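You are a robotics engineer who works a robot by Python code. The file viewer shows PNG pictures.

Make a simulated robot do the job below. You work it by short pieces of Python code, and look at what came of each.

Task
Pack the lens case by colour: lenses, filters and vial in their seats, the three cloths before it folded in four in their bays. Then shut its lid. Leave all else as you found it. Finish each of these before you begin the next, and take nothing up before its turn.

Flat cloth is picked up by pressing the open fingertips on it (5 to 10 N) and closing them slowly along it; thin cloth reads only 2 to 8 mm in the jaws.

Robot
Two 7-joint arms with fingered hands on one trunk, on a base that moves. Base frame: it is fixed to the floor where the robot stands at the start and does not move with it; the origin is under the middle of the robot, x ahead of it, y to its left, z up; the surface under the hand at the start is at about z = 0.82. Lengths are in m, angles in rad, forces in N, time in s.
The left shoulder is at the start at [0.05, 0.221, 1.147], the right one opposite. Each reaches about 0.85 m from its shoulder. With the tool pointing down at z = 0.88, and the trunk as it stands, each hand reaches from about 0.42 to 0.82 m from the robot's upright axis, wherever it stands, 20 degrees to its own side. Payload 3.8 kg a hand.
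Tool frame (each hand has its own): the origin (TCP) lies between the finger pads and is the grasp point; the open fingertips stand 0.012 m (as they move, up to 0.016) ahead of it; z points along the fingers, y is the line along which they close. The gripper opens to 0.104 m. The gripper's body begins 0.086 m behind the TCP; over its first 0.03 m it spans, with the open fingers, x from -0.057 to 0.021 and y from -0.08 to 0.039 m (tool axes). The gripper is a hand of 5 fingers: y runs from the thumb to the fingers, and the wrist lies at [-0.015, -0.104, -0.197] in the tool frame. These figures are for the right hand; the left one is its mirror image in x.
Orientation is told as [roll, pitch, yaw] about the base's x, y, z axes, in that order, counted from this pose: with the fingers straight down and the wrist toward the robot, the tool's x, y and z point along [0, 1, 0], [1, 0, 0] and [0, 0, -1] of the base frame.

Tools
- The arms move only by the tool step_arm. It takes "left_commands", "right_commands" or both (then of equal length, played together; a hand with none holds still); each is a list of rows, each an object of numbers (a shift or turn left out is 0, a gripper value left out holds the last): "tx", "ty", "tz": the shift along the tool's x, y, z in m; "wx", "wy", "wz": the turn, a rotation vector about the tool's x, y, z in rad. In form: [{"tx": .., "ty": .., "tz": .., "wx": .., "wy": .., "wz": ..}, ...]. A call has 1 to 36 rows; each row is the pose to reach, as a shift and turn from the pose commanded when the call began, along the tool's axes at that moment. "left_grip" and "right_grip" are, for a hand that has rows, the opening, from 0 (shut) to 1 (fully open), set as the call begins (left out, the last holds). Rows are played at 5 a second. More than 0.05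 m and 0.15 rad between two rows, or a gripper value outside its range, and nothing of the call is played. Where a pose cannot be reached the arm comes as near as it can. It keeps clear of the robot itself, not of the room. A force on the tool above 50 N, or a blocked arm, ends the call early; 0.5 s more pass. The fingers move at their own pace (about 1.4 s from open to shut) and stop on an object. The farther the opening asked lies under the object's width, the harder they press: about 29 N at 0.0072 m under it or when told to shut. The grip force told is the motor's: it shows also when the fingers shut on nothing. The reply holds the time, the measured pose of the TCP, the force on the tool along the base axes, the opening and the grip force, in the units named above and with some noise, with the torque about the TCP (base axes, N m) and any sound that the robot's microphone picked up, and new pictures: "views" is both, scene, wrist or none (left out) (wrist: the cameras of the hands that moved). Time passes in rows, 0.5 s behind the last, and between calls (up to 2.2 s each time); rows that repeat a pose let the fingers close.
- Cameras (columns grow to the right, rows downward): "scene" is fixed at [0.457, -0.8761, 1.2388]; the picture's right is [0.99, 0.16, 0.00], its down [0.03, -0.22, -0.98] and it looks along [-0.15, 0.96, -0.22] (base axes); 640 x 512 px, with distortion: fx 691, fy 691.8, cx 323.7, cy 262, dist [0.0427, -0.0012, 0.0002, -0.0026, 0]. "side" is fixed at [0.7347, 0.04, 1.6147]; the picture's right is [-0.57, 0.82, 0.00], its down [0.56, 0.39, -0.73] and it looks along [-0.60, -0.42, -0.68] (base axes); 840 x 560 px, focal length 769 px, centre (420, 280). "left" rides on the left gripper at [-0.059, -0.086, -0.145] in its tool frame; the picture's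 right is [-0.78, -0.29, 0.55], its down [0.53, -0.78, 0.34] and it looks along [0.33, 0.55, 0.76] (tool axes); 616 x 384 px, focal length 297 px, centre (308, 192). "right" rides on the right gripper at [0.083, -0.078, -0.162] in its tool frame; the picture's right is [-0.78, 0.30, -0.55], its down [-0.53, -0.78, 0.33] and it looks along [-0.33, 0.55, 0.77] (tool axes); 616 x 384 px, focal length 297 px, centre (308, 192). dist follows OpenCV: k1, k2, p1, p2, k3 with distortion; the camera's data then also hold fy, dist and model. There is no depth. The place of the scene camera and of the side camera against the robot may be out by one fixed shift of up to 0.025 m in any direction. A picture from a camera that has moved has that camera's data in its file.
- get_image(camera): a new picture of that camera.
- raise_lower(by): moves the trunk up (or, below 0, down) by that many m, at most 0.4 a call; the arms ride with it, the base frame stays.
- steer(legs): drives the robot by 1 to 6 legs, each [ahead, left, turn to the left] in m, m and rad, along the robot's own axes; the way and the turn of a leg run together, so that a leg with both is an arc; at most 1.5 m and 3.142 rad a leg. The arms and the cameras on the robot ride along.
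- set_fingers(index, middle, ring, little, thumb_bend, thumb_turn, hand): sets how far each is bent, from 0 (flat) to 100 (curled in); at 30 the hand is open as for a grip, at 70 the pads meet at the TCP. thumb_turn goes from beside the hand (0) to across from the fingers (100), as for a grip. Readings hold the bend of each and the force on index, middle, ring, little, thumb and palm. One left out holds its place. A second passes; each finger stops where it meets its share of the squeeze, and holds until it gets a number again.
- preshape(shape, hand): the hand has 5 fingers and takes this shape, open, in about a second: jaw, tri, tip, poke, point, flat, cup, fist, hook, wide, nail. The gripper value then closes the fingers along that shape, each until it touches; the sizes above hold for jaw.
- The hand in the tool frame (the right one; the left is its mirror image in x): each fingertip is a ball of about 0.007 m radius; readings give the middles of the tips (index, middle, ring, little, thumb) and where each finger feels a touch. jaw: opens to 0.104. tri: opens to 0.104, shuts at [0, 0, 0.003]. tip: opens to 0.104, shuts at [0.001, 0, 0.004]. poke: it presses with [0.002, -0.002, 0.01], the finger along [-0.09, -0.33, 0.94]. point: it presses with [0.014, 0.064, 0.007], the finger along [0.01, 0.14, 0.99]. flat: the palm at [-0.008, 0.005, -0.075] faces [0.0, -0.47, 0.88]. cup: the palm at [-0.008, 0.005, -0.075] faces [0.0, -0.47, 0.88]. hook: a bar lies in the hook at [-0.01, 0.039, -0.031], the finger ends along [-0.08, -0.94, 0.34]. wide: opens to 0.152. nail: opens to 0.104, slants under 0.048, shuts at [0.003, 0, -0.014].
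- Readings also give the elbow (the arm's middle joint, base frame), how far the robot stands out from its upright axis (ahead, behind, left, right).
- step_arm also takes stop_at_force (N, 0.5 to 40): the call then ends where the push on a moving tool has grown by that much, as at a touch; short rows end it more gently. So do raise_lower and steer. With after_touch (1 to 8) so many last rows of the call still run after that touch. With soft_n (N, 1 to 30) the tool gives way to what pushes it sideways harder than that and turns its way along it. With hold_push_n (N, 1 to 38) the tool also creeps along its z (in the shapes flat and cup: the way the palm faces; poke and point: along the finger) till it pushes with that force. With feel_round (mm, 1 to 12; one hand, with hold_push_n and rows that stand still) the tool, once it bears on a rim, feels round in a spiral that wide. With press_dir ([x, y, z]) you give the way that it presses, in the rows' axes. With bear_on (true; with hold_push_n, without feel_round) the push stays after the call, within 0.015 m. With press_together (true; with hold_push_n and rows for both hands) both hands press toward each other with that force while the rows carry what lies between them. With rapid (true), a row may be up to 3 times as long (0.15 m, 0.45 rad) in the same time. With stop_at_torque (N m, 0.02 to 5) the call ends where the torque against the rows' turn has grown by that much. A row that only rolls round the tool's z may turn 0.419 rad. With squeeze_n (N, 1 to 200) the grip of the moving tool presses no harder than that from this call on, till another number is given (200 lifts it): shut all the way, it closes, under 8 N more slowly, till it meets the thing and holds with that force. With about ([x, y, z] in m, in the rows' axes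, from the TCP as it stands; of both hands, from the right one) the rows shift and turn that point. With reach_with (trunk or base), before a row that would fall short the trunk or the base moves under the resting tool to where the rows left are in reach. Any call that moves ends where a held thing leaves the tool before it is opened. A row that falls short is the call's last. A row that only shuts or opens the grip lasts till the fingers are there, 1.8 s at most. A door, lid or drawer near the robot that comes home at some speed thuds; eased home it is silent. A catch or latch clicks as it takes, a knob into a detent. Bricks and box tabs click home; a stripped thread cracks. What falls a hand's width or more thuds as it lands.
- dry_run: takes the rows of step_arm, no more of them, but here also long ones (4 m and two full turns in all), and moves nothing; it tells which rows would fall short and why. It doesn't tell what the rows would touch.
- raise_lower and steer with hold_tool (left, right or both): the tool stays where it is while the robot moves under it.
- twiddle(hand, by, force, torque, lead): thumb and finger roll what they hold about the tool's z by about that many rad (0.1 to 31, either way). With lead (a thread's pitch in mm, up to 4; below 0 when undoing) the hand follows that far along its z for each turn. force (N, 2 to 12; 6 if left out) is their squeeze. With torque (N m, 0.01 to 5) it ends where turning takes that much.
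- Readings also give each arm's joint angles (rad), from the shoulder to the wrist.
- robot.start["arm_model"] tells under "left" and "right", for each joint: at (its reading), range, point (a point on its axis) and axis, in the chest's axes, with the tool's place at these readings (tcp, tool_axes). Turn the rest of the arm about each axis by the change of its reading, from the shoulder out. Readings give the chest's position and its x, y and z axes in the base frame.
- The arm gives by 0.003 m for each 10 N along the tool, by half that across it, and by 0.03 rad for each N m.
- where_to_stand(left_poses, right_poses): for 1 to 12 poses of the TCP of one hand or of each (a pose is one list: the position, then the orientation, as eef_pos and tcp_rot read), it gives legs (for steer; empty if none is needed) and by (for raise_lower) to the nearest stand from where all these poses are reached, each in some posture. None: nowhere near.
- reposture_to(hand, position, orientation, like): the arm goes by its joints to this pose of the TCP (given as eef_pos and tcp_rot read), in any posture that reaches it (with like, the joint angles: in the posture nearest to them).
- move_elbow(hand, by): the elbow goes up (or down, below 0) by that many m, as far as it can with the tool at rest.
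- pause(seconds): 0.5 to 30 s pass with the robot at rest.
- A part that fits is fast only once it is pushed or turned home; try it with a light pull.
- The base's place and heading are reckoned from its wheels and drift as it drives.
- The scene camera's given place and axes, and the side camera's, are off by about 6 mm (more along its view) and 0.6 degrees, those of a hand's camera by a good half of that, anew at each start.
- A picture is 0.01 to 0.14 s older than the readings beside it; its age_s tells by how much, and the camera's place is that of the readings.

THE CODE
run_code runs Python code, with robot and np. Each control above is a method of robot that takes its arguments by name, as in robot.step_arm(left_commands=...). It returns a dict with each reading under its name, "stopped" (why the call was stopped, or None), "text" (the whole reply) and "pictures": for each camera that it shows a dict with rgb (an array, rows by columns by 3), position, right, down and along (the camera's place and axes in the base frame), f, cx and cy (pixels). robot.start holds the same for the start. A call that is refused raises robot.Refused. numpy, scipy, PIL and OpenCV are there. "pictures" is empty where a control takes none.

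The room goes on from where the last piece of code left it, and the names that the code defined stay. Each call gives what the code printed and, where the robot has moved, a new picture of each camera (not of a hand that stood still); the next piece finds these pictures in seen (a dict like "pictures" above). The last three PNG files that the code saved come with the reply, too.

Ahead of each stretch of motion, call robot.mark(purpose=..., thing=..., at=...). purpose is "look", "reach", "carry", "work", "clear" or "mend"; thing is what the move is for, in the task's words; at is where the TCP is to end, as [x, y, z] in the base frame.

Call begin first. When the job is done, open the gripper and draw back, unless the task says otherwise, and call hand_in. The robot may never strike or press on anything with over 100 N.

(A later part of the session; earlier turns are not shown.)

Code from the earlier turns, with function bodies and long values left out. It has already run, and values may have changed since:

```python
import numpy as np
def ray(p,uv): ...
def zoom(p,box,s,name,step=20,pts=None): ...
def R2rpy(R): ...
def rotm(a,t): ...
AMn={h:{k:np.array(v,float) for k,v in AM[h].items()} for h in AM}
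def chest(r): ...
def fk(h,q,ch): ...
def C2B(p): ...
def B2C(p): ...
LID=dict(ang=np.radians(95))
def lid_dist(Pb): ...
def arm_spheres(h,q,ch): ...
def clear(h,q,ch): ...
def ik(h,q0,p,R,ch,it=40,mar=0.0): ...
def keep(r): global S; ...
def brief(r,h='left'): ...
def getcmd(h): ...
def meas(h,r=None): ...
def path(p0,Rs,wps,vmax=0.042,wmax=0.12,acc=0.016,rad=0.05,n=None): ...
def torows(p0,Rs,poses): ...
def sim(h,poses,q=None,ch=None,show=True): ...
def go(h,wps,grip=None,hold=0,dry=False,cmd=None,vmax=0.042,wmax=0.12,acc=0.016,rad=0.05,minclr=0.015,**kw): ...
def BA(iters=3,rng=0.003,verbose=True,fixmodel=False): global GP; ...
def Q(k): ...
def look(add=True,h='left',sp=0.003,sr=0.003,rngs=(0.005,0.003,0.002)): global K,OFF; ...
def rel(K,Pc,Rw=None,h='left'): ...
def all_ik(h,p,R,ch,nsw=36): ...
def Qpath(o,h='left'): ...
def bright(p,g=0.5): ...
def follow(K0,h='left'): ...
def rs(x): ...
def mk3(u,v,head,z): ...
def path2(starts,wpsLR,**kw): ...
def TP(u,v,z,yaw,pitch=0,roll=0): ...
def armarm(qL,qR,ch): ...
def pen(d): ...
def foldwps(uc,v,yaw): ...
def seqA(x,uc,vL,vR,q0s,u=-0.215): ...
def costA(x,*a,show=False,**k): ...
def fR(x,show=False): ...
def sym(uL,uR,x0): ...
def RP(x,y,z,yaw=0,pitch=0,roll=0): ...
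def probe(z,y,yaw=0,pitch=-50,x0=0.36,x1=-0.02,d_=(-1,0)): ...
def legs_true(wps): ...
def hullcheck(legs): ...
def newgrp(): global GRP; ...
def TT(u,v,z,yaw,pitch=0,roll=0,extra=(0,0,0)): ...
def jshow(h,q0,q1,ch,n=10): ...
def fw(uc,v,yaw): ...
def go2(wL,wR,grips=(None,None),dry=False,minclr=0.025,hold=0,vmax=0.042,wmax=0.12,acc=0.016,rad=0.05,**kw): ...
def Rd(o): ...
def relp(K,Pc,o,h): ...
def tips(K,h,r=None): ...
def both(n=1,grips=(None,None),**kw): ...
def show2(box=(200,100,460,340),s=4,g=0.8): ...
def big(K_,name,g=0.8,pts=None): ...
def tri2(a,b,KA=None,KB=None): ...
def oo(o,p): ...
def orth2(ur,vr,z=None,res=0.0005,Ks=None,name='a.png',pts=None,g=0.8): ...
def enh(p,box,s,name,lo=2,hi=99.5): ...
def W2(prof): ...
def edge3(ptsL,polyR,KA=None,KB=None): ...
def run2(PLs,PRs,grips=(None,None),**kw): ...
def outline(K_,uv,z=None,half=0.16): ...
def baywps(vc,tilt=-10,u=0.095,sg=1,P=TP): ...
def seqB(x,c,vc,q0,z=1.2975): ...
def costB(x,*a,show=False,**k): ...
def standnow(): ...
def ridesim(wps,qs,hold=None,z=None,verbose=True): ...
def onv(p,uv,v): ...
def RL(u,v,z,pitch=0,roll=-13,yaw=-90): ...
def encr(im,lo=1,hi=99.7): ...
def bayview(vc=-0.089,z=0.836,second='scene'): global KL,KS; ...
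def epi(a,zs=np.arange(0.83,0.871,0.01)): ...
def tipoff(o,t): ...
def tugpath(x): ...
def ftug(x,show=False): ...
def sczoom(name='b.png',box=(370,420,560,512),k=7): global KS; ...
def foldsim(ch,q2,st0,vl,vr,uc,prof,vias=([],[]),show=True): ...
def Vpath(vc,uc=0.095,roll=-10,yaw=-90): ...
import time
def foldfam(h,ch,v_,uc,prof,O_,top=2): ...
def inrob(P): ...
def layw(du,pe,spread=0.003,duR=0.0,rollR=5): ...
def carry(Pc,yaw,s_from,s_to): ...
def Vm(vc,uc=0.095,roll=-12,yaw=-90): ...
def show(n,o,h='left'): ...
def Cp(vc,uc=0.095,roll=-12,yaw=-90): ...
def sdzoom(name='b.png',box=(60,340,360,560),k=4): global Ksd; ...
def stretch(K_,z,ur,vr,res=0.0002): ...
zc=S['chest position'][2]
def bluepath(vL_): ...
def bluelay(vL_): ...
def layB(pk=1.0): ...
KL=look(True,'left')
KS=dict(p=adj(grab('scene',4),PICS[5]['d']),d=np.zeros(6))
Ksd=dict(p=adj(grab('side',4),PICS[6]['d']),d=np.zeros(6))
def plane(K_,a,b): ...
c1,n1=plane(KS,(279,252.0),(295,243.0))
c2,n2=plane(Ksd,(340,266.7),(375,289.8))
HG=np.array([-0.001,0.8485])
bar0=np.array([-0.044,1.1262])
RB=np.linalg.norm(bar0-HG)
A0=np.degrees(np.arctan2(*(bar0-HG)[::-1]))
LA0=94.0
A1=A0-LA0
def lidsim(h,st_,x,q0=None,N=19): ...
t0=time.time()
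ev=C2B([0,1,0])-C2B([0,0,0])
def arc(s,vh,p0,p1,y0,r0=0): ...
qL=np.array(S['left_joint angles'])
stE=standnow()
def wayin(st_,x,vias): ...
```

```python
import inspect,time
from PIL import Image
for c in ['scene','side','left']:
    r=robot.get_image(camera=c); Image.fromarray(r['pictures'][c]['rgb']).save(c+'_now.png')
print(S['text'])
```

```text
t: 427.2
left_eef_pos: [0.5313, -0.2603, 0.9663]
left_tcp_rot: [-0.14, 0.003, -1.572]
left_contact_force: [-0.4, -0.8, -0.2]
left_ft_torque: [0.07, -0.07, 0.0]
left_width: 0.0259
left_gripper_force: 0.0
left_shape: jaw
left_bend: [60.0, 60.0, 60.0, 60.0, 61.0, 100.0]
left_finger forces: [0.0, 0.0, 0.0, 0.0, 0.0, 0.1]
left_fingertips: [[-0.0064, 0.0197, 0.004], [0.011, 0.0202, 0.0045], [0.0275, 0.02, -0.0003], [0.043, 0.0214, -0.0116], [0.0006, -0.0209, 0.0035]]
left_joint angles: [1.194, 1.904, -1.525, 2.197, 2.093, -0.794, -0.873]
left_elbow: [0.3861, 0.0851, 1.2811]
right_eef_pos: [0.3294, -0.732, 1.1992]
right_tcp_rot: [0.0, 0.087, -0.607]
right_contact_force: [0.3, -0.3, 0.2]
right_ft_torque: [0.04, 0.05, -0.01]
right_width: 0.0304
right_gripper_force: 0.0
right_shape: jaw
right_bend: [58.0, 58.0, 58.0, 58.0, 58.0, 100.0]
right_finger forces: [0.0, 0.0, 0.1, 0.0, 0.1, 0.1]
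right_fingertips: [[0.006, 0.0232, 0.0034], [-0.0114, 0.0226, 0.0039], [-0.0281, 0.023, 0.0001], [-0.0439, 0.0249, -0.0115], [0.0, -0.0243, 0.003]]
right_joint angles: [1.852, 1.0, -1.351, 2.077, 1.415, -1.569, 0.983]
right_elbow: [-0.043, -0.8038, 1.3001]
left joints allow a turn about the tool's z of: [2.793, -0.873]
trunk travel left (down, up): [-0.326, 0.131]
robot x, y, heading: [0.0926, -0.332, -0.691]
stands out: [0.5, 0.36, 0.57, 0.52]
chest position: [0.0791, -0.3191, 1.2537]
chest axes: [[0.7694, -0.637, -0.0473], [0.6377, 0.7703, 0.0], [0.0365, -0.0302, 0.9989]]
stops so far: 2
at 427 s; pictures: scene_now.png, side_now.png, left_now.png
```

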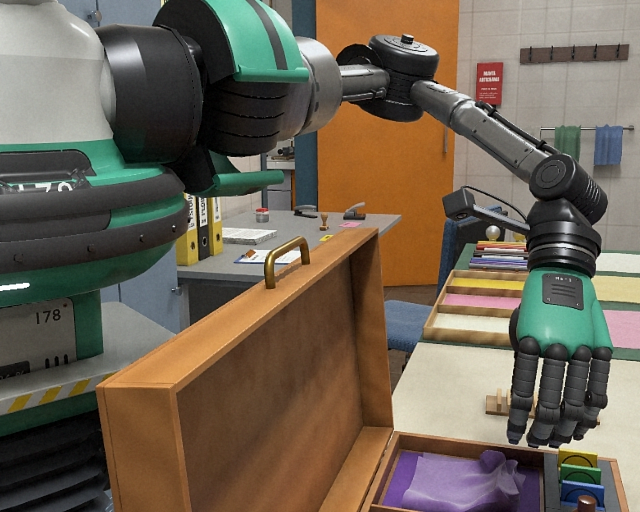

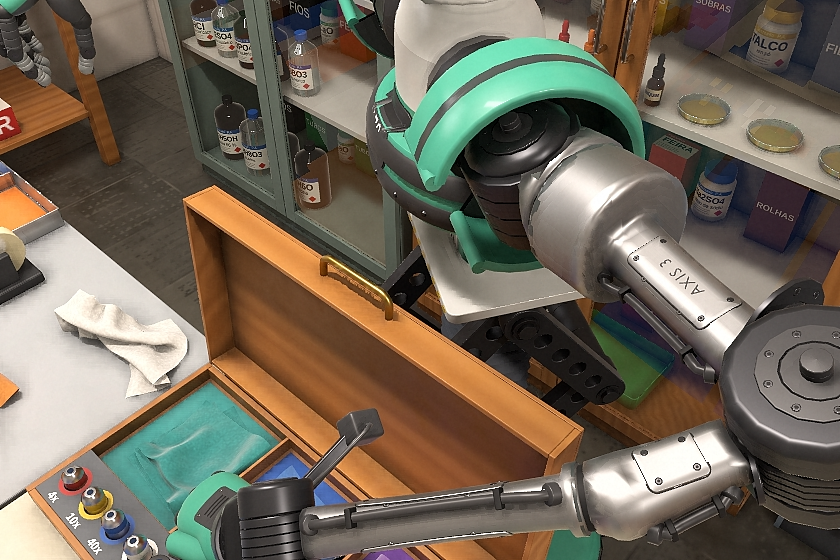

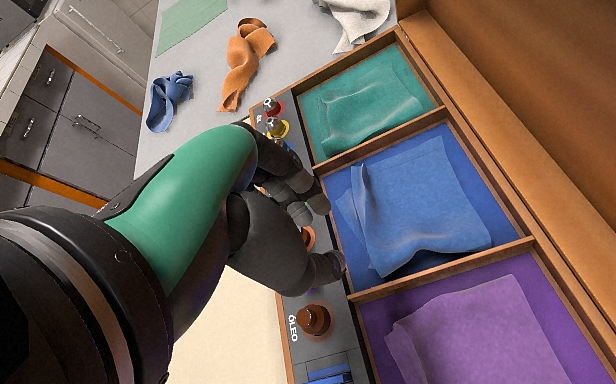

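```python
qL=np.array(S['left_joint angles']); qR=np.array(S['right_joint angles'])
print(standnow(), zc)
for F in [(-0.29,0.0,-45),(-0.29,-0.03,-45),(-0.29,-0.04,-42)]:
    lg=legs_true([F]); print(F,np.round(lg,3)); hullcheck(lg); qs,ch=ridesim([F],{'left':qL,'right':qR})
    x=(-0.245,-10,-38,-12,0)
    print('  best',[(round(a,2),b,np.round(c,2).tolist(),np.round(d,2).tolist()) for a,b,c,d in lidsim('left',F,x)[:2]])
print(AMn['left']['range'])
```

```text
[ -0.27964155  -0.30217605 -34.09010477] 1.2544
(-0.29, 0.0, -45) [[-0.201  0.227 -0.19 ]]
table clr [0.018 0.022 0.025 0.026 0.024] min 0.018 legs 0.081 end [-0.29  0.  ] -45.0
{'left': (np.float64(0.064), 0, np.float64(0.08)), 'right': (np.float64(0.1), 46, np.float64(1.0))} {'left': ([0.15, 0.03, 0.96], [0.05, 0.38, 1.28], [1.19, 1.9, -1.52, 2.2, 2.09, -0.79, -0.87]), 'right': ([-0.09, -0.43, 1.19], [-0.46, -0.47, 1.3], [1.85, 1.0, -1.35, 2.08, 1.42, -1.57, 0.98])}
  best [(np.float64(1.36), 'body', [2.46, 0.3, -1.96, 2.1, -1.31, 1.41, -0.95], [1.6, 0.53, -2.11, 0.92, -1.16, 1.04, -2.26]), (np.float64(1.36), 'body', [2.34, 0.34, -1.87, 2.1, -1.39, 1.51, -0.93], [1.56, 0.55, -2.01, 0.92, -1.25, 1.07, -2.24])]
(-0.29, -0.03, -45) [[-0.182  0.204 -0.19 ]]
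table clr [0.017 0.022 0.024 0.025 0.024] min 0.017 legs 0.081 end [-0.29 -0.03] -45.0
{'left': (np.float64(0.063), 0, np.float64(0.08)), 'right': (np.float64(0.103), 46, np.float64(1.0))} {'left': ([0.15, -0.0, 0.96], [0.05, 0.35, 1.28], [1.19, 1.9, -1.52, 2.2, 2.09, -0.79, -0.87]), 'right': ([-0.09, -0.46, 1.19], [-0.46, -0.5, 1.3], [1.85, 1.0, -1.35, 2.08, 1.42, -1.57, 0.98])}
  best [(np.float64(1.23), 'body', [2.17, 0.45, -1.7, 2.21, -1.48, 1.69, -0.87], [1.51, 0.69, -1.87, 1.07, -1.41, 1.11, -2.2]), (np.float64(1.23), 'body', [2.29, 0.43, -1.8, 2.21, -1.42, 1.59, -0.88], [1.57, 0.67, -1.99, 1.07, -1.32, 1.07, -2.21])]
(-0.29, -0.04, -42) [[-0.17   0.2   -0.138]]
table clr [0.017 0.021 0.023 0.024 0.024] min 0.017 legs 0.080 end [-0.29 -0.04] -42.0
{'left': (np.float64(0.063), 0, np.float64(0.08)), 'right': (np.float64(0.1), 46, np.float64(1.0))} {'left': ([0.15, 0.01, 0.96], [0.03, 0.36, 1.28], [1.19, 1.9, -1.52, 2.2, 2.09, -0.79, -0.87]), 'right': ([-0.06, -0.46, 1.19], [-0.44, -0.51, 1.3], [1.85, 1.0, -1.35, 2.08, 1.42, -1.57, 0.98])}
  best [(np.float64(1.19), 'body', [2.16, 0.43, -1.68, 2.21, -1.49, 1.69, -0.89], [1.49, 0.63, -1.84, 1.03, -1.42, 1.13, -2.22]), (np.float64(1.19), 'body', [2.28, 0.41, -1.78, 2.21, -1.43, 1.58, -0.9], [1.55, 0.61, -1.96, 1.03, -1.33, 1.08, -2.23])]
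[[-1.15192  2.96706]
 [-0.40143  2.56563]
 [-2.56563  2.56563]
 [ 0.03491  2.51327]
 [-2.86234  2.86234]
 [-2.00713  2.00713]
 [-3.00197  3.00197]]
at 427 s; pictures: none, as the robot has not moved
```

```python
F=(-0.29,0.0,-45); x=(-0.245,-10,-38,-12,0); ch=mk3(*F,zc)
p,R=arc(0,*x); ph=p-R[:,2]*0.055
for ql in ([2.43,0.32,-1.93,2.11,1.79,-1.42,2.15],[2.2,0.4,-1.7,2.11,1.7,-1.6,2.15]):
    qh,e=ik('left',ql,ph,R,ch); print('hover',np.round(qh,2),e)
    for s in np.linspace(0,1,13):
        q=qL+(qh-qL)*s; pp,RR,pts,_=fk('left',q,ch); print(round(s,2),np.round(B2C(pp),3),np.round(clear('left',q,ch),3),'elbow',np.round(B2C(pts[3]),2),'z',np.round(B2C(pp+RR[:,2])-B2C(pp),2))
o2,_=wayin(F,x,[(0.15,-0.08,1.12,-60,-5,-3),(0.07,-0.2,1.22,-20,-10,0)])
for k in o2: print(round(k[0],3),k[1],round(k[2],4),np.round(k[3],2),np.round(k[4],2))
print(lidsim('left',F,x,o2[-1][3]))
```

```text
hover [ 2.49  0.36 -1.88  2.02  1.89 -1.52  2.08] 1.497664820187958e-07
0.0 [0.154 0.027 0.961] [0.112 0.   ] elbow [0.05 0.38 1.28] z [-0.15  0.03 -0.99]
0.08 [ 0.134 -0.019  0.977] [0.112 0.   ] elbow [0.07 0.36 1.26] z [-0.29  0.03 -0.96]
0.17 [ 0.114 -0.06   0.998] [0.112 0.   ] elbow [0.1  0.34 1.25] z [-0.4   0.05 -0.91]
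0.25 [ 0.093 -0.095  1.022] [ 0.109 43.   ] elbow [0.12 0.31 1.25] z [-0.49  0.1  -0.87]
0.33 [ 0.071 -0.124  1.047] [ 0.093 43.   ] elbow [0.14 0.28 1.25] z [-0.54  0.15 -0.83]
0.42 [ 0.05  -0.149  1.07 ] [ 0.076 40.   ] elbow [0.16 0.24 1.26] z [-0.57  0.2  -0.79]
0.5 [ 0.03  -0.17   1.093] [ 0.059 40.   ] elbow [0.17 0.21 1.28] z [-0.58  0.25 -0.77]
0.58 [ 0.011 -0.187  1.112] [ 0.049 43.   ] elbow [0.17 0.17 1.3 ] z [-0.57  0.27 -0.77]
0.67 [-0.006 -0.202  1.129] [ 0.042 40.   ] elbow [0.17 0.14 1.33] z [-0.55  0.28 -0.79]
0.75 [-0.019 -0.215  1.143] [ 0.043 40.   ] elbow [0.16 0.11 1.36] z [-0.5   0.25 -0.83]
0.83 [-0.029 -0.227  1.155] [ 0.046 43.   ] elbow [0.14 0.09 1.4 ] z [-0.42  0.21 -0.88]
0.92 [-0.034 -0.237  1.167] [ 0.056 43.   ] elbow [0.11 0.07 1.43] z [-0.32  0.13 -0.94]
1.0 [-0.035 -0.247  1.18 ] [ 0.072 43.   ] elbow [0.08 0.05 1.46] z [-0.17  0.04 -0.98]
hover [ 2.27  0.4  -1.69  2.02  1.75 -1.71  2.12] 7.293523144967775e-08
0.0 [0.154 0.027 0.961] [0.112 0.   ] elbow [0.05 0.38 1.28] z [-0.15  0.03 -0.99]
0.08 [ 0.134 -0.013  0.975] [0.112 0.   ] elbow [0.07 0.36 1.26] z [-0.29  0.05 -0.96]
0.17 [ 0.115 -0.049  0.993] [0.112 0.   ] elbow [0.1  0.34 1.25] z [-0.39  0.09 -0.91]
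0.25 [ 0.096 -0.08   1.014] [ 0.111 43.   ] elbow [0.12 0.31 1.24] z [-0.47  0.15 -0.87]
0.33 [ 0.077 -0.108  1.035] [ 0.097 43.   ] elbow [0.14 0.28 1.24] z [-0.52  0.2  -0.83]
0.42 [ 0.059 -0.132  1.057] [ 0.082 40.   ] elbow [0.16 0.25 1.25] z [-0.55  0.26 -0.79]
0.5 [ 0.041 -0.153  1.078] [ 0.065 40.   ] elbow [0.17 0.21 1.26] z [-0.56  0.29 -0.77]
0.58 [ 0.025 -0.172  1.098] [ 0.055 40.   ] elbow [0.18 0.18 1.28] z [-0.55  0.31 -0.77]
0.67 [ 0.009 -0.19   1.116] [ 0.049 40.   ] elbow [0.18 0.14 1.3 ] z [-0.53  0.31 -0.79]
0.75 [-0.004 -0.206  1.132] [ 0.04 40.  ] elbow [0.17 0.11 1.33] z [-0.48  0.28 -0.83]
0.83 [-0.016 -0.22   1.148] [ 0.046 40.   ] elbow [0.16 0.08 1.36] z [-0.41  0.22 -0.88]
0.92 [-0.026 -0.234  1.164] [ 0.058 40.   ] elbow [0.14 0.06 1.39] z [-0.31  0.14 -0.94]
1.0 [-0.035 -0.247  1.18 ] [ 0.072 43.   ] elbow [0.11 0.03 1.41] z [-0.17  0.04 -0.98]
0.112 0 0.0 [ 1.19  1.91 -1.5   2.22  2.06 -0.79 -0.8 ] [0.05 0.38 1.28]
0.112 0 0.0 [ 1.19  1.92 -1.43  2.27  1.99 -0.78 -0.62] [0.04 0.38 1.29]
0.112 0 0.0 [ 1.19  1.91 -1.32  2.34  1.87 -0.8  -0.33] [0.05 0.38 1.29]
0.112 0 0.0 [ 1.19  1.88 -1.2   2.38  1.75 -0.86 -0.05] [0.05 0.37 1.29]
0.112 0 0.0 [ 1.21  1.81 -1.09  2.41  1.65 -0.96  0.22] [0.07 0.36 1.28]
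0.112 0 0.0 [ 1.24  1.7  -0.98  2.41  1.57 -1.12  0.46] [0.09 0.35 1.27]
0.112 0 0.0 [ 1.27  1.56 -0.91  2.41  1.49 -1.3   0.68] [0.12 0.32 1.26]
0.112 0 0.0 [ 1.31  1.39 -0.87  2.39  1.42 -1.5   0.88] [0.14 0.28 1.25]
0.112 0 0.0 [ 1.38  1.22 -0.87  2.36  1.37 -1.68  1.07] [0.16 0.24 1.24]
0.112 0 0.0 [ 1.45  1.05 -0.9   2.31  1.34 -1.85  1.24] [0.18 0.19 1.24]
0.112 0 0.0 [ 1.53  0.9  -0.94  2.24  1.33 -1.98  1.39] [0.18 0.14 1.25]
0.112 0 0.0 [ 1.71  0.8  -1.1   2.15  1.4  -2.01  1.56] [0.18 0.12 1.28]
0.112 0 0.0 [ 1.88  0.69 -1.27  2.08  1.48 -1.99  1.76] [0.17 0.09 1.32]
1 40 0.0 [ 1.89  0.58 -1.31  2.07  1.5  -2.01  1.92] [0.16 0.05 1.32]
1 40 0.0 [ 1.91  0.47 -1.35  2.05  1.52 -2.    2.06] [0.15 0.02 1.33]
1 40 0.0 [ 1.88  0.39 -1.39  2.05  1.5  -1.99  2.17] [0.14 0.   1.32]
1 40 0.0 [ 1.84  0.38 -1.44  2.09  1.46 -1.96  2.21] [ 0.14 -0.    1.31]
1 40 0.0 [ 1.83  0.38 -1.45  2.1   1.45 -1.95  2.23] [ 0.14 -0.    1.31]
[(np.float64(0.22936974651368214), 'lim', array([ 1.82734634,  0.38161288, -1.45324457,  2.09727267,  1.44607819,
       -1.94978756,  2.22610172]), array([ 1.32586996,  0.58887118, -1.50603113,  0.92186745,  1.49488863,
       -1.2517229 ,  0.92273708]))]
at 427 s; pictures: none, as the robot has not moved
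```

```python
import itertools
t0=time.time(); res=[]
for F in [(-0.29,0.0,-45),(-0.29,0.03,-45),(-0.29,0.02,-52)]:
  for p0,y0,r0 in itertools.product([-10,0],[-20,-10,0],[-8,0,8]):
    x=(-0.25,p0,-36,y0,r0)
    o2,ch=wayin(F,x,[(0.15,-0.08,1.12,-60,-3,0),(0.06,-0.2,1.21,y0-10,p0,r0)])
    d=Qpath(o2); r=lidsim('left',F,x,o2[-1][3])[0]
    res.append((round(min(min(d.values()),r[0]),2),F,x,round(min(d.values()),2),min(d,key=d.get),round(r[0],2),r[1],np.round(r[2],2).tolist(),np.round(r[3],2).tolist()))
res.sort(key=lambda a:-a[0])
for r in res[:14]: print(r)
print(time.time()-t0)
```

```text
(np.float64(0.0), (-0.29, 0.0, -45), (-0.25, -10, -36, -20, -8), np.float64(0.0), 'lim', np.float64(0.16), 'lim', [1.61, 0.45, -1.28, 2.21, 1.23, -1.97, 2.11], [1.17, 0.67, -1.25, 1.03, 1.41, -1.18, 0.84])
(np.float64(0.0), (-0.29, 0.0, -45), (-0.25, -10, -36, -20, 0), np.float64(0.0), 'lim', np.float64(0.17), 'lim', [1.74, 0.39, -1.38, 2.11, 1.35, -1.96, 2.07], [1.27, 0.61, -1.41, 0.96, 1.43, -1.22, 0.81])
(np.float64(0.0), (-0.29, 0.0, -45), (-0.25, -10, -36, -20, 8), np.float64(0.0), 'lim', np.float64(0.21), 'lim', [1.86, 0.32, -1.49, 2.01, 1.47, -1.96, 2.01], [1.36, 0.53, -1.57, 0.88, 1.46, -1.26, 0.76])
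(np.float64(0.0), (-0.29, 0.0, -45), (-0.25, -10, -36, -10, -8), np.float64(0.0), 'lim', np.float64(0.16), 'lim', [1.72, 0.42, -1.37, 2.18, 1.33, -1.97, 2.32], [1.25, 0.67, -1.39, 1.05, 1.42, -1.19, 1.07])
(np.float64(0.0), (-0.29, 0.0, -45), (-0.25, -10, -36, -10, 0), np.float64(0.0), 'lim', np.float64(0.22), 'lim', [1.83, 0.36, -1.46, 2.07, 1.45, -1.95, 2.25], [1.34, 0.58, -1.53, 0.94, 1.46, -1.25, 1.0])
(np.float64(0.0), (-0.29, 0.0, -45), (-0.25, -10, -36, -10, 8), np.float64(0.0), 'lim', np.float64(0.24), 'lim', [1.93, 0.29, -1.56, 1.96, 1.57, -1.95, 2.17], [1.41, 0.47, -1.66, 0.81, 1.5, -1.3, 0.91])
(np.float64(0.0), (-0.29, 0.0, -45), (-0.25, -10, -36, 0, -8), np.float64(0.0), 'lim', np.float64(0.22), 'lim', [1.82, 0.39, -1.45, 2.13, 1.43, -1.95, 2.52], [1.33, 0.65, -1.53, 1.05, 1.45, -1.21, 1.27])
(np.float64(0.0), (-0.29, 0.0, -45), (-0.25, -10, -36, 0, 0), np.float64(0.0), 'lim', np.float64(0.25), 'lim', [1.91, 0.33, -1.53, 2.02, 1.55, -1.95, 2.43], [1.39, 0.54, -1.63, 0.9, 1.5, -1.29, 1.17])
(np.float64(0.0), (-0.29, 0.0, -45), (-0.25, -10, -36, 0, 8), np.float64(0.0), 'lim', np.float64(0.29), 'lim', [1.99, 0.26, -1.61, 1.91, 1.67, -1.94, 2.32], [1.43, 0.4, -1.74, 0.71, 1.56, -1.36, 1.04])
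(np.float64(0.0), (-0.29, 0.0, -45), (-0.25, 0, -36, -20, -8), np.float64(0.0), 'lim', np.float64(0.16), 'lim', [1.75, 0.41, -1.42, 2.27, 1.17, -1.97, 2.21], [1.22, 0.72, -1.39, 1.07, 1.53, -1.07, 0.87])
(np.float64(0.0), (-0.29, 0.0, -45), (-0.25, 0, -36, -20, 0), np.float64(0.0), 'lim', np.float64(0.16), 'lim', [1.86, 0.34, -1.5, 2.17, 1.3, -1.97, 2.16], [1.32, 0.66, -1.52, 1.01, 1.53, -1.13, 0.84])
(np.float64(0.0), (-0.29, 0.0, -45), (-0.25, 0, -36, -20, 8), np.float64(0.0), 'lim', np.float64(0.17), 'lim', [1.96, 0.26, -1.59, 2.06, 1.42, -1.97, 2.11], [1.4, 0.57, -1.64, 0.94, 1.54, -1.18, 0.8])
(np.float64(0.0), (-0.29, 0.0, -45), (-0.25, 0, -36, -10, -8), np.float64(0.0), 'lim', np.float64(0.16), 'lim', [1.87, 0.35, -1.51, 2.21, 1.3, -1.97, 2.41], [1.32, 0.7, -1.55, 1.08, 1.53, -1.1, 1.09])
(np.float64(0.0), (-0.29, 0.0, -45), (-0.25, 0, -36, -10, 0), np.float64(0.0), 'lim', np.float64(0.17), 'lim', [1.96, 0.28, -1.58, 2.1, 1.43, -1.96, 2.34], [1.39, 0.61, -1.64, 0.97, 1.55, -1.18, 1.02])
2.534684896469116
at 427 s; pictures: none, as the robot has not moved
```

```python
F=(-0.29,0.0,-45); x=(-0.25,-8,-38,-10,0)
lg=legs_true([F]); hullcheck(lg)
pg,Rg=arc(0,*x); pt,Rt=rel(KL,B2C(pg),Rg,'left')
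robot.mark(purpose='reach',thing='lid of the lens case',at=[float(a) for a in pt])
r=keep(robot.steer(legs=[[float(a) for a in l] for l in lg])); print(r['stopped']); brief(r,'left'); print(r['robot x, y, heading'],r['chest position'])
newgrp(); KL=look(True,'left',sp=0.006,sr=0.005,rngs=(0.008,0.004,0.002)); BA(1,0.002,False); print(standnow(),B2C(KL['tool'][0]))
```

```text
table clr [0.018 0.022 0.025 0.026 0.024] min 0.018 legs 0.081 end [-0.29  0.  ] -45.0
None
t 429.7 stop None | uvz [0.1496 0.0442 0.9655] rot [-0.141, 0.0, -1.766] F [-0.6, -0.6, -0.1] w 0.0259 g 0.1
   q [1.194, 1.906, -1.527, 2.196, 2.094, -0.794, -0.876] elbow [0.025 0.395 1.281] lid clr 0.123(0) chest [0.1048, -0.0082, 1.2535]
[0.1171, -0.0285, -0.885] [0.1048, -0.0082, 1.2535]
pnp n 52 med res 0.17 px d [  5.3 -11.7   4.6  -7.1   3.3 -28.1] sd [2.  1.  1.2 2.9 5.7 1.2]
true tcp [0.1539 0.0293 0.9649] true-told [  4.2 -14.9  -0.6] tool z in case [-0.1369  0.0097 -0.9905]
[-2.88449241e-01 -2.55089002e-04 -4.56053929e+01] [0.15386225 0.02930251 0.96493104]
at 430 s; pictures: scene, right, left, side
```

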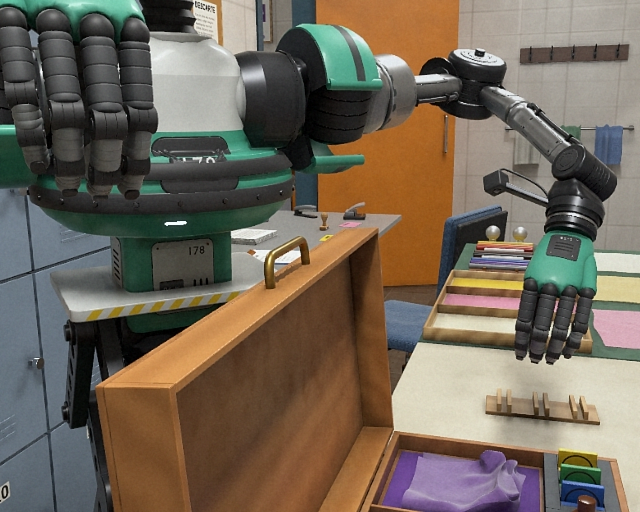

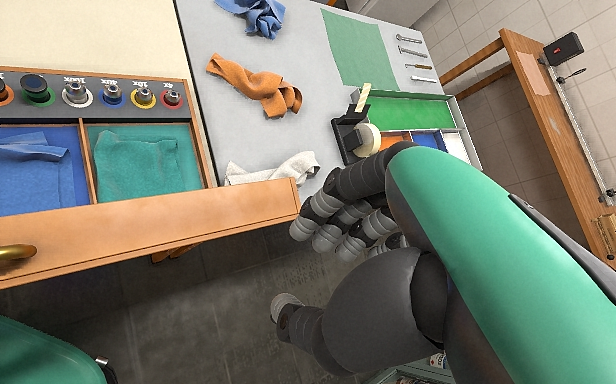

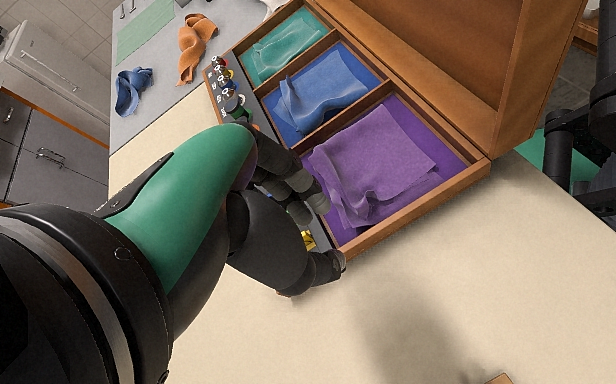

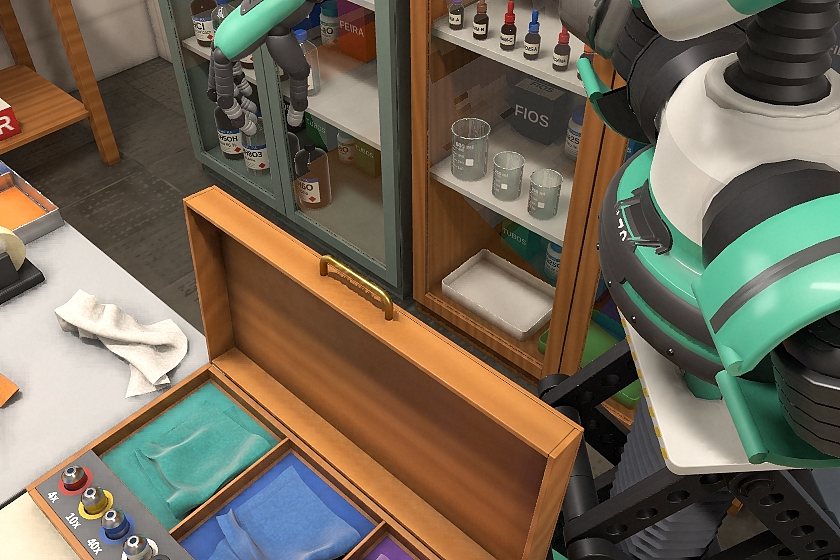

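```python
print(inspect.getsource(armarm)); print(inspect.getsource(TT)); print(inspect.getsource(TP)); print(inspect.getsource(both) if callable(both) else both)
def T2(K,pR): return rel(K,B2C(pR[0]),pR[1],'left')
pg,Rg=arc(0,*x)
W=[T2(KL,TP(0.15,-0.08,1.12,-60,-3,0)),T2(KL,TP(0.06,-0.2,1.21,-20,-8,0)),T2(KL,(pg-Rg[:,2]*0.055,Rg))]
o=go('left',W,dry=True,vmax=0.04,rad=0.05)
qR=np.array(S['right_joint angles']); ch=chest(S)
def aa(ql):
    A=arm_spheres('left',ql,ch); B=arm_spheres('right',qR,ch); D=np.linalg.norm(A[:,None,:3]-B[None,:,:3],axis=2)-A[:,None,3]-B[None,:,3]; return round(D.min(),3),np.unravel_index(D.argmin(),D.shape)
for k in o: print(round(k[0],3),k[1],round(k[2],4),np.round(k[3],2),np.round(k[4],2),aa(k[3]))
p0,Rs=getcmd('left'); P=W+[T2(KL,arc(s,*x)) for s in np.linspace(0,1,13)]
print(robot.dry_run(left_commands=torows(p0,Rs,P))['text'])
```

```text
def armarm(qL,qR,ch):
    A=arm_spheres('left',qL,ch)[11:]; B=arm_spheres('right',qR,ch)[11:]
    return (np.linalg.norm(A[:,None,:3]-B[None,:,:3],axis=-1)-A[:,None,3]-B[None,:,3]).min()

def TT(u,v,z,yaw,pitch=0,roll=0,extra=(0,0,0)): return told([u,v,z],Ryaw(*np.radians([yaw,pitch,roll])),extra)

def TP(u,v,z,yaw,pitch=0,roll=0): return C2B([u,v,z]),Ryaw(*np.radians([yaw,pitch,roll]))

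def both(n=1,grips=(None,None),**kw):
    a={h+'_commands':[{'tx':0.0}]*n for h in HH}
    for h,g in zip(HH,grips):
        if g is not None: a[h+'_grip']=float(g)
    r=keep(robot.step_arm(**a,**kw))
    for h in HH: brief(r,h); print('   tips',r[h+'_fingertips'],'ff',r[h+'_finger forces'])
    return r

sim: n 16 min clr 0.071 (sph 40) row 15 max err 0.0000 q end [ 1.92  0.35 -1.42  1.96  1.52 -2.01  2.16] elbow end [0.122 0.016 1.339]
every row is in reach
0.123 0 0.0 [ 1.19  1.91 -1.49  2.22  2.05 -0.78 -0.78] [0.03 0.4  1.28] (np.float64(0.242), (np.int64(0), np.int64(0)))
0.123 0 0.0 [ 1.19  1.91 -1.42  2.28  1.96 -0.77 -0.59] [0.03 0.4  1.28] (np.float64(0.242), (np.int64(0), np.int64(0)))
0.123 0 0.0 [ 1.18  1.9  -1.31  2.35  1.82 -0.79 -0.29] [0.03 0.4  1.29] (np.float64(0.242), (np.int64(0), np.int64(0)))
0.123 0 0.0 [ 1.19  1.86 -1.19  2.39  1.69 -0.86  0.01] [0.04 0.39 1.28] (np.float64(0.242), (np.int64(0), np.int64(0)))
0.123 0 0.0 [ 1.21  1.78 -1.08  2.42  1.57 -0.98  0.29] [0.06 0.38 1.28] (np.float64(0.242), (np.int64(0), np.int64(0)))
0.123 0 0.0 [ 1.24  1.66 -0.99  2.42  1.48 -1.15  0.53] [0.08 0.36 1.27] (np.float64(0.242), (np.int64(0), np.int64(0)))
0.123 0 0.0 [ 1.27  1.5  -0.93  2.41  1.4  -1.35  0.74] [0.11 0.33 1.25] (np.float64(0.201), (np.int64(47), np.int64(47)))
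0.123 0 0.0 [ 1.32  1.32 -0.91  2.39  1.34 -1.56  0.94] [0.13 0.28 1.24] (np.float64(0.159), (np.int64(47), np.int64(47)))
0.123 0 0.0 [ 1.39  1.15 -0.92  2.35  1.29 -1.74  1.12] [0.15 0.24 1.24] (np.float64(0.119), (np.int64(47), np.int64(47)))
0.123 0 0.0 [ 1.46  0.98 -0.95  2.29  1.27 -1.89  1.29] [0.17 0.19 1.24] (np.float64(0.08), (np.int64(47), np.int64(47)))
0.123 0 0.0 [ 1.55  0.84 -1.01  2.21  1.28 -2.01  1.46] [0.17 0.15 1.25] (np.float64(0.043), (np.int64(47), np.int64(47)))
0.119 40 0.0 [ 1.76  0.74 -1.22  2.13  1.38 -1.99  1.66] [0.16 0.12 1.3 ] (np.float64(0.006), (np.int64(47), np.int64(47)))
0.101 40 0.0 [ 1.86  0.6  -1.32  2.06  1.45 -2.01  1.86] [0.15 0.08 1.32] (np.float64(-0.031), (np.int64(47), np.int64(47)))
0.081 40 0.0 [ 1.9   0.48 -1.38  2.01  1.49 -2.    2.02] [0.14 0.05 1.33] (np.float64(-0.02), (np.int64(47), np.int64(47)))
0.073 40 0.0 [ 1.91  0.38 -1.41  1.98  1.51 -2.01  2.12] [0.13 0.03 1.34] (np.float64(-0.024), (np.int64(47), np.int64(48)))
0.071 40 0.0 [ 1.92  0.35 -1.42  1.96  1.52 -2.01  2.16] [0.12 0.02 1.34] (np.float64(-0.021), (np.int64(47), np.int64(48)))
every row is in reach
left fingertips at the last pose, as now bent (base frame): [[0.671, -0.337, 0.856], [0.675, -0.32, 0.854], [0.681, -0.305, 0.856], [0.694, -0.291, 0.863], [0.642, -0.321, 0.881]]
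at 430 s; pictures: scene, side
```

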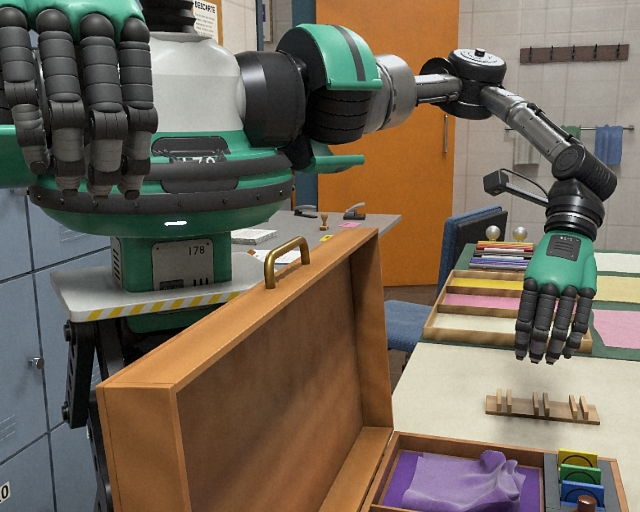

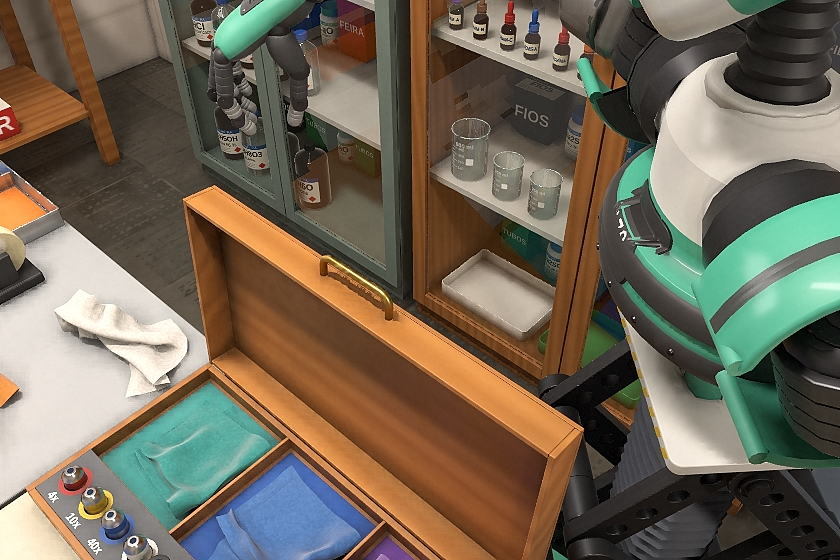

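```python
pR,RR=getcmd('right'); print(B2C(pR),R2rpy(RR) if 1 else '')
dv=C2B([-0.04,-0.14,0.0])-C2B([0,0,0])
WR=[(pR+dv,rotm([0,0,1],np.radians(-18))@RR)]
oR=go('right',WR,dry=True)
qR=oR[-1][3]; print(B2C(fk('right',qR,ch)[0]))
print([aa(k[3])[0] for k in o])
q=o[-1][3]
for s in np.linspace(0,1,10):
    q,e=ik('left',q,*T2(KL,arc(s,*x)),ch); LID['ang']=np.radians(LA0*(1-s)); Sp=arm_spheres('left',q,ch); d=lid_dist(Sp[:,:3])-Sp[:,3]
    print(round(s,2),np.round(q,2),round(e,4),aa(q)[0],'arm-lid',round(d[:29].min(),3),int(d[:29].argmin()),'hand',np.round(d[29:].min(),3),29+int(d[29:].argmin()),'elbow',np.round(B2C(fk('left',q,ch)[2][3]),2))
LID['ang']=np.radians(95)
```

```text
[-0.08232132 -0.416437    1.19942385] [-0.00100267  0.08717667 -0.801501  ]
sim: n 6 min clr 0.112 (sph 46) row 0 max err 0.0000 q end [ 1.83  1.12 -1.39  1.81  1.31 -1.57  0.89] elbow end [-0.49  -0.458  1.292]
every row is in reach
[-0.1223216  -0.55643676  1.19942372]
[np.float64(0.242), np.float64(0.242), np.float64(0.242), np.float64(0.242), np.float64(0.242), np.float64(0.242), np.float64(0.242), np.float64(0.242), np.float64(0.242), np.float64(0.225), np.float64(0.187), np.float64(0.149), np.float64(0.112), np.float64(0.088), np.float64(0.076), np.float64(0.073)]
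0.0 [ 1.84  0.34 -1.5   2.03  1.44 -1.94  2.24] 0.0 0.1 arm-lid 0.123 0 hand 0.019 40 elbow [0.13 0.01 1.32]
0.11 [ 1.82  0.49 -1.49  2.    1.42 -1.88  2.07] 0.0 0.091 arm-lid 0.137 0 hand 0.02 40 elbow [0.15 0.05 1.31]
0.22 [ 1.79  0.61 -1.5   1.94  1.39 -1.81  1.91] 0.0 0.113 arm-lid 0.162 2 hand 0.021 40 elbow [0.16 0.08 1.3 ]
0.33 [ 1.75  0.7  -1.51  1.85  1.38 -1.73  1.75] 0.0 0.155 arm-lid 0.162 12 hand 0.022 40 elbow [0.16 0.1  1.28]
0.44 [ 1.69  0.74 -1.52  1.73  1.37 -1.64  1.6 ] 0.0 0.206 arm-lid 0.161 12 hand 0.024 40 elbow [0.17 0.12 1.27]
0.56 [ 1.63  0.76 -1.53  1.6   1.37 -1.56  1.47] 0.0 0.242 arm-lid 0.167 28 hand 0.026 40 elbow [0.17 0.12 1.26]
0.67 [ 1.57  0.75 -1.55  1.44  1.39 -1.47  1.34] 0.0 0.242 arm-lid 0.168 28 hand 0.028 40 elbow [0.17 0.12 1.24]
0.78 [ 1.49  0.7  -1.55  1.26  1.43 -1.39  1.21] 0.0 0.242 arm-lid 0.169 28 hand 0.03 40 elbow [0.16 0.1  1.22]
0.89 [ 1.41  0.63 -1.55  1.05  1.47 -1.32  1.07] 0.0 0.242 arm-lid 0.171 28 hand 0.029 40 elbow [0.16 0.09 1.2 ]
1.0 [ 1.33  0.52 -1.54  0.8   1.53 -1.26  0.92] 0.0 0.242 arm-lid 0.167 28 hand 0.025 40 elbow [0.14 0.06 1.17]
at 430 s; pictures: scene, side
```

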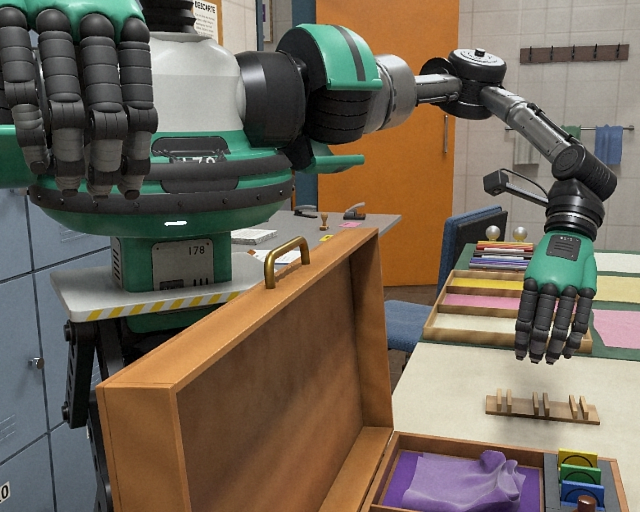

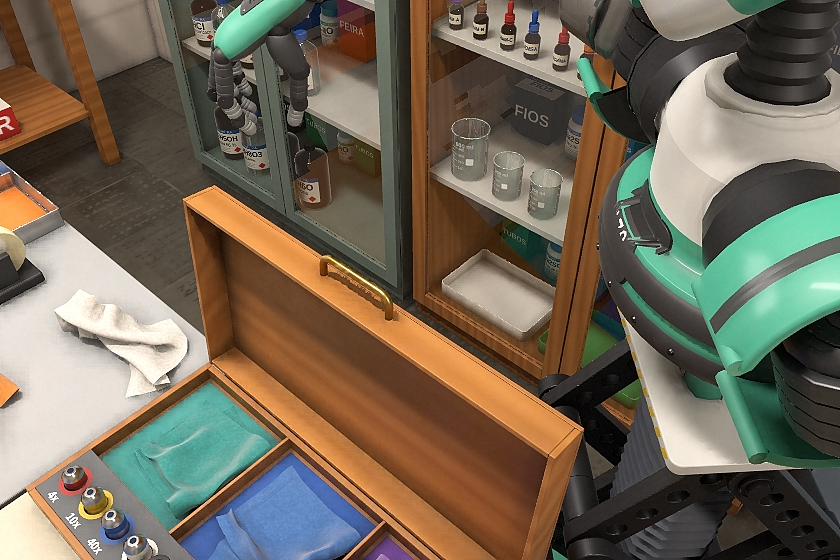

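```python
W=[T2(KL,TP(0.15,-0.08,1.12,-60,-3,0)),T2(KL,TP(0.06,-0.2,1.205,-20,-8,0)),T2(KL,(pg-Rg[:,2]*0.048,Rg))]
go2(W,WR,dry=True,vmax=0.04)
robot.mark(purpose='reach',thing='handle of the lid',at=[float(a) for a in T2(KL,(pg,Rg))[0]])
r=go2(W,WR,grips=(0.35,None),vmax=0.04)
KL2=follow(KL,'left'); print(B2C(KL2['tool'][0]), r['left_fingertips'])
```

```text
left {'clr': 1.42, 'q6': 1.72, 'lim': 0.0, 'elb': 6.06, 'dq': 0.99, 'err': 1.49} rows 16 [ 1.9   0.35 -1.42  1.97  1.5  -2.01  2.17]
right {'clr': 2.48, 'q6': 3.47, 'lim': 1.75, 'elb': 5.54, 'dq': 12.65, 'err': 1.49} rows 16 [ 1.83  1.12 -1.39  1.81  1.31 -1.57  0.89]
arm-arm 0.075 ['every row is in reach']
t 433.4 stop None | uvz [-0.0288 -0.2453  1.1735] rot [0.002, 0.145, -0.26] F [-0.3, -0.1, 0.2] w 0.0343 g 0.0
   q [2.152, 0.372, -1.635, 1.984, 1.67, -1.792, 2.171] elbow [0.106 0.035 1.394] lid clr 0.065(40) chest [0.1038, -0.0117, 1.2533]
t 433.4 stop None | uvz [-0.122  -0.5569  1.1994] rot [0.0, 0.091, -1.113] F [0.4, -0.4, 0.4] w 0.0304 g 0.1
   q [1.838, 1.114, -1.391, 1.817, 1.314, -1.574, 0.895] elbow [-0.489 -0.462  1.291] lid clr 0.147(40) chest [0.1038, -0.0117, 1.2533]
[-0.03223131 -0.25177842  1.17543959] [[-0.006, 0.0253, 0.0036], [0.0113, 0.0247, 0.0039], [0.0269, 0.0245, 0.0001], [0.0425, 0.0276, -0.0128], [-0.0005, -0.0261, 0.0025]]
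at 433 s; pictures: scene, right, left, side
```

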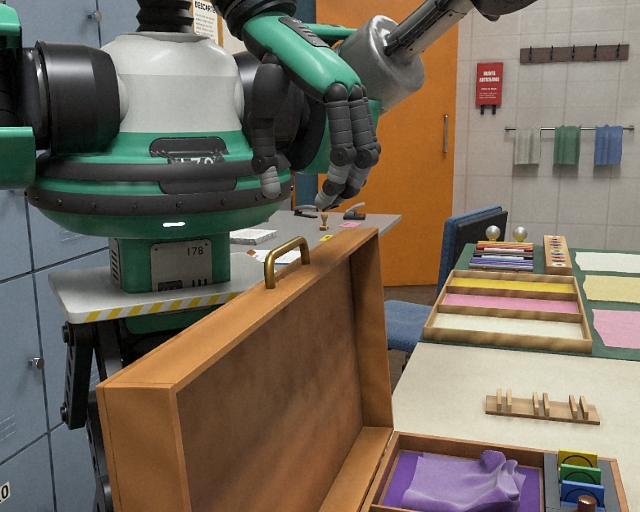

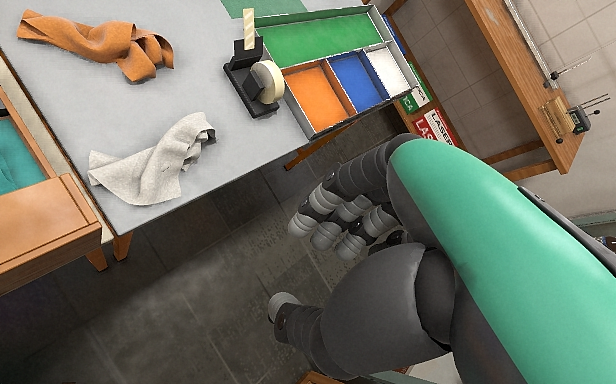

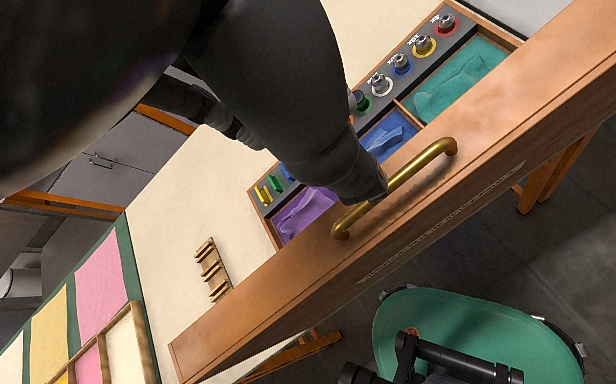

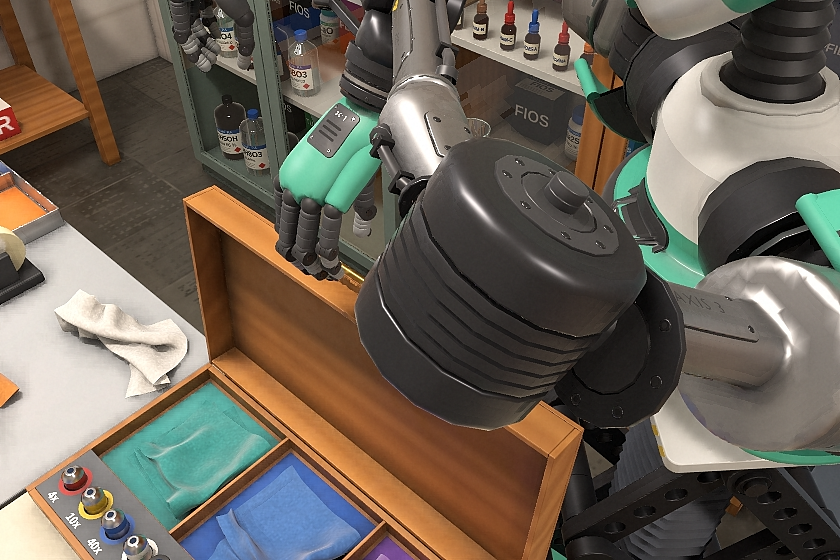

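```python
print(r['text'])
def camintool(pic,S_,h):
    pm,Rm=meas(h,S_); return np.round(Rm.T@(np.array(pic['position'])-pm),4),[np.round(Rm.T@np.array(pic[k]),3) for k in ('right','down','along')]
print(camintool(seen['left'],S,'left'),{k:v for k,v in seen['left'].items() if k!='rgb'})
g=robot.get_image(camera='left'); pic=g['pictures']['left']; print(camintool(pic,S,'left')); Image.fromarray(pic['rgb']).resize((1232,768),Image.LANCZOS).save('l2.png'); print(g['text'])
```

```text
t: 433.4
left_eef_pos: [0.3451, -0.3019, 1.1735]
left_tcp_rot: [0.002, 0.145, -0.26]
left_contact_force: [-0.3, -0.1, 0.2]
left_ft_torque: [0.02, -0.05, -0.01]
left_width: 0.0343
left_gripper_force: 0.0
left_shape: jaw
left_bend: [56.0, 56.0, 56.0, 56.0, 57.0, 100.0]
left_finger forces: [0.0, 0.0, 0.0, 0.0, 0.0, 0.0]
left_fingertips: [[-0.006, 0.0253, 0.0036], [0.0113, 0.0247, 0.0039], [0.0269, 0.0245, 0.0001], [0.0425, 0.0276, -0.0128], [-0.0005, -0.0261, 0.0025]]
left_joint angles: [2.152, 0.372, -1.635, 1.984, 1.67, -1.792, 2.171]
left_elbow: [0.515, -0.0419, 1.3943]
right_eef_pos: [0.2122, -0.5987, 1.1994]
right_tcp_rot: [0.0, 0.091, -1.113]
right_contact_force: [0.4, -0.4, 0.4]
right_ft_torque: [0.08, 0.06, -0.01]
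right_width: 0.0304
right_gripper_force: 0.1
right_shape: jaw
right_bend: [58.0, 58.0, 58.0, 58.0, 58.0, 100.0]
right_finger forces: [0.0, 0.0, 0.0, 0.0, 0.0, 0.0]
right_fingertips: [[0.006, 0.0232, 0.0034], [-0.0114, 0.0226, 0.0039], [-0.0281, 0.023, 0.0001], [-0.0439, 0.0249, -0.0115], [0.0, -0.0243, 0.003]]
right_joint angles: [1.838, 1.114, -1.391, 1.817, 1.314, -1.574, 0.895]
right_elbow: [-0.1397, -0.457, 1.2909]
left joints allow a turn about the tool's z of: [4.712, -1.571]
right joints allow a turn about the tool's z of: [1.92, -2.094]
trunk travel left (down, up): [-0.325, 0.132]
robot x, y, heading: [0.1171, -0.0288, -0.885]
stands out: [0.57, 0.39, 0.35, 0.54]
chest position: [0.1038, -0.0117, 1.2533]
chest axes: [[0.6323, -0.7732, -0.0476], [0.7741, 0.6331, -0.0002], [0.0303, -0.0367, 0.9989]]
stops so far: 2
(array([-0.0209, -0.093 , -0.1082]), [array([-0.782, -0.282,  0.555]), array([ 0.519, -0.788,  0.331]), array([0.344, 0.547, 0.763])]) {'position': array([ 0.2658, -0.3027,  1.294 ]), 'right': array([-0.5485, -0.6624, -0.5104]), 'down': array([-0.666 ,  0.7151, -0.2123]), 'along': array([ 0.5056,  0.2234, -0.8333]), 'f': 297.3, 'cx': 308.0, 'cy': 192.0, 'age_s': 0.039}
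(array([-0.0209, -0.093 , -0.1082]), [array([-0.782, -0.282,  0.555]), array([ 0.519, -0.788,  0.331]), array([0.344, 0.547, 0.763])])
taken
at 433 s; pictures: l2.png
```

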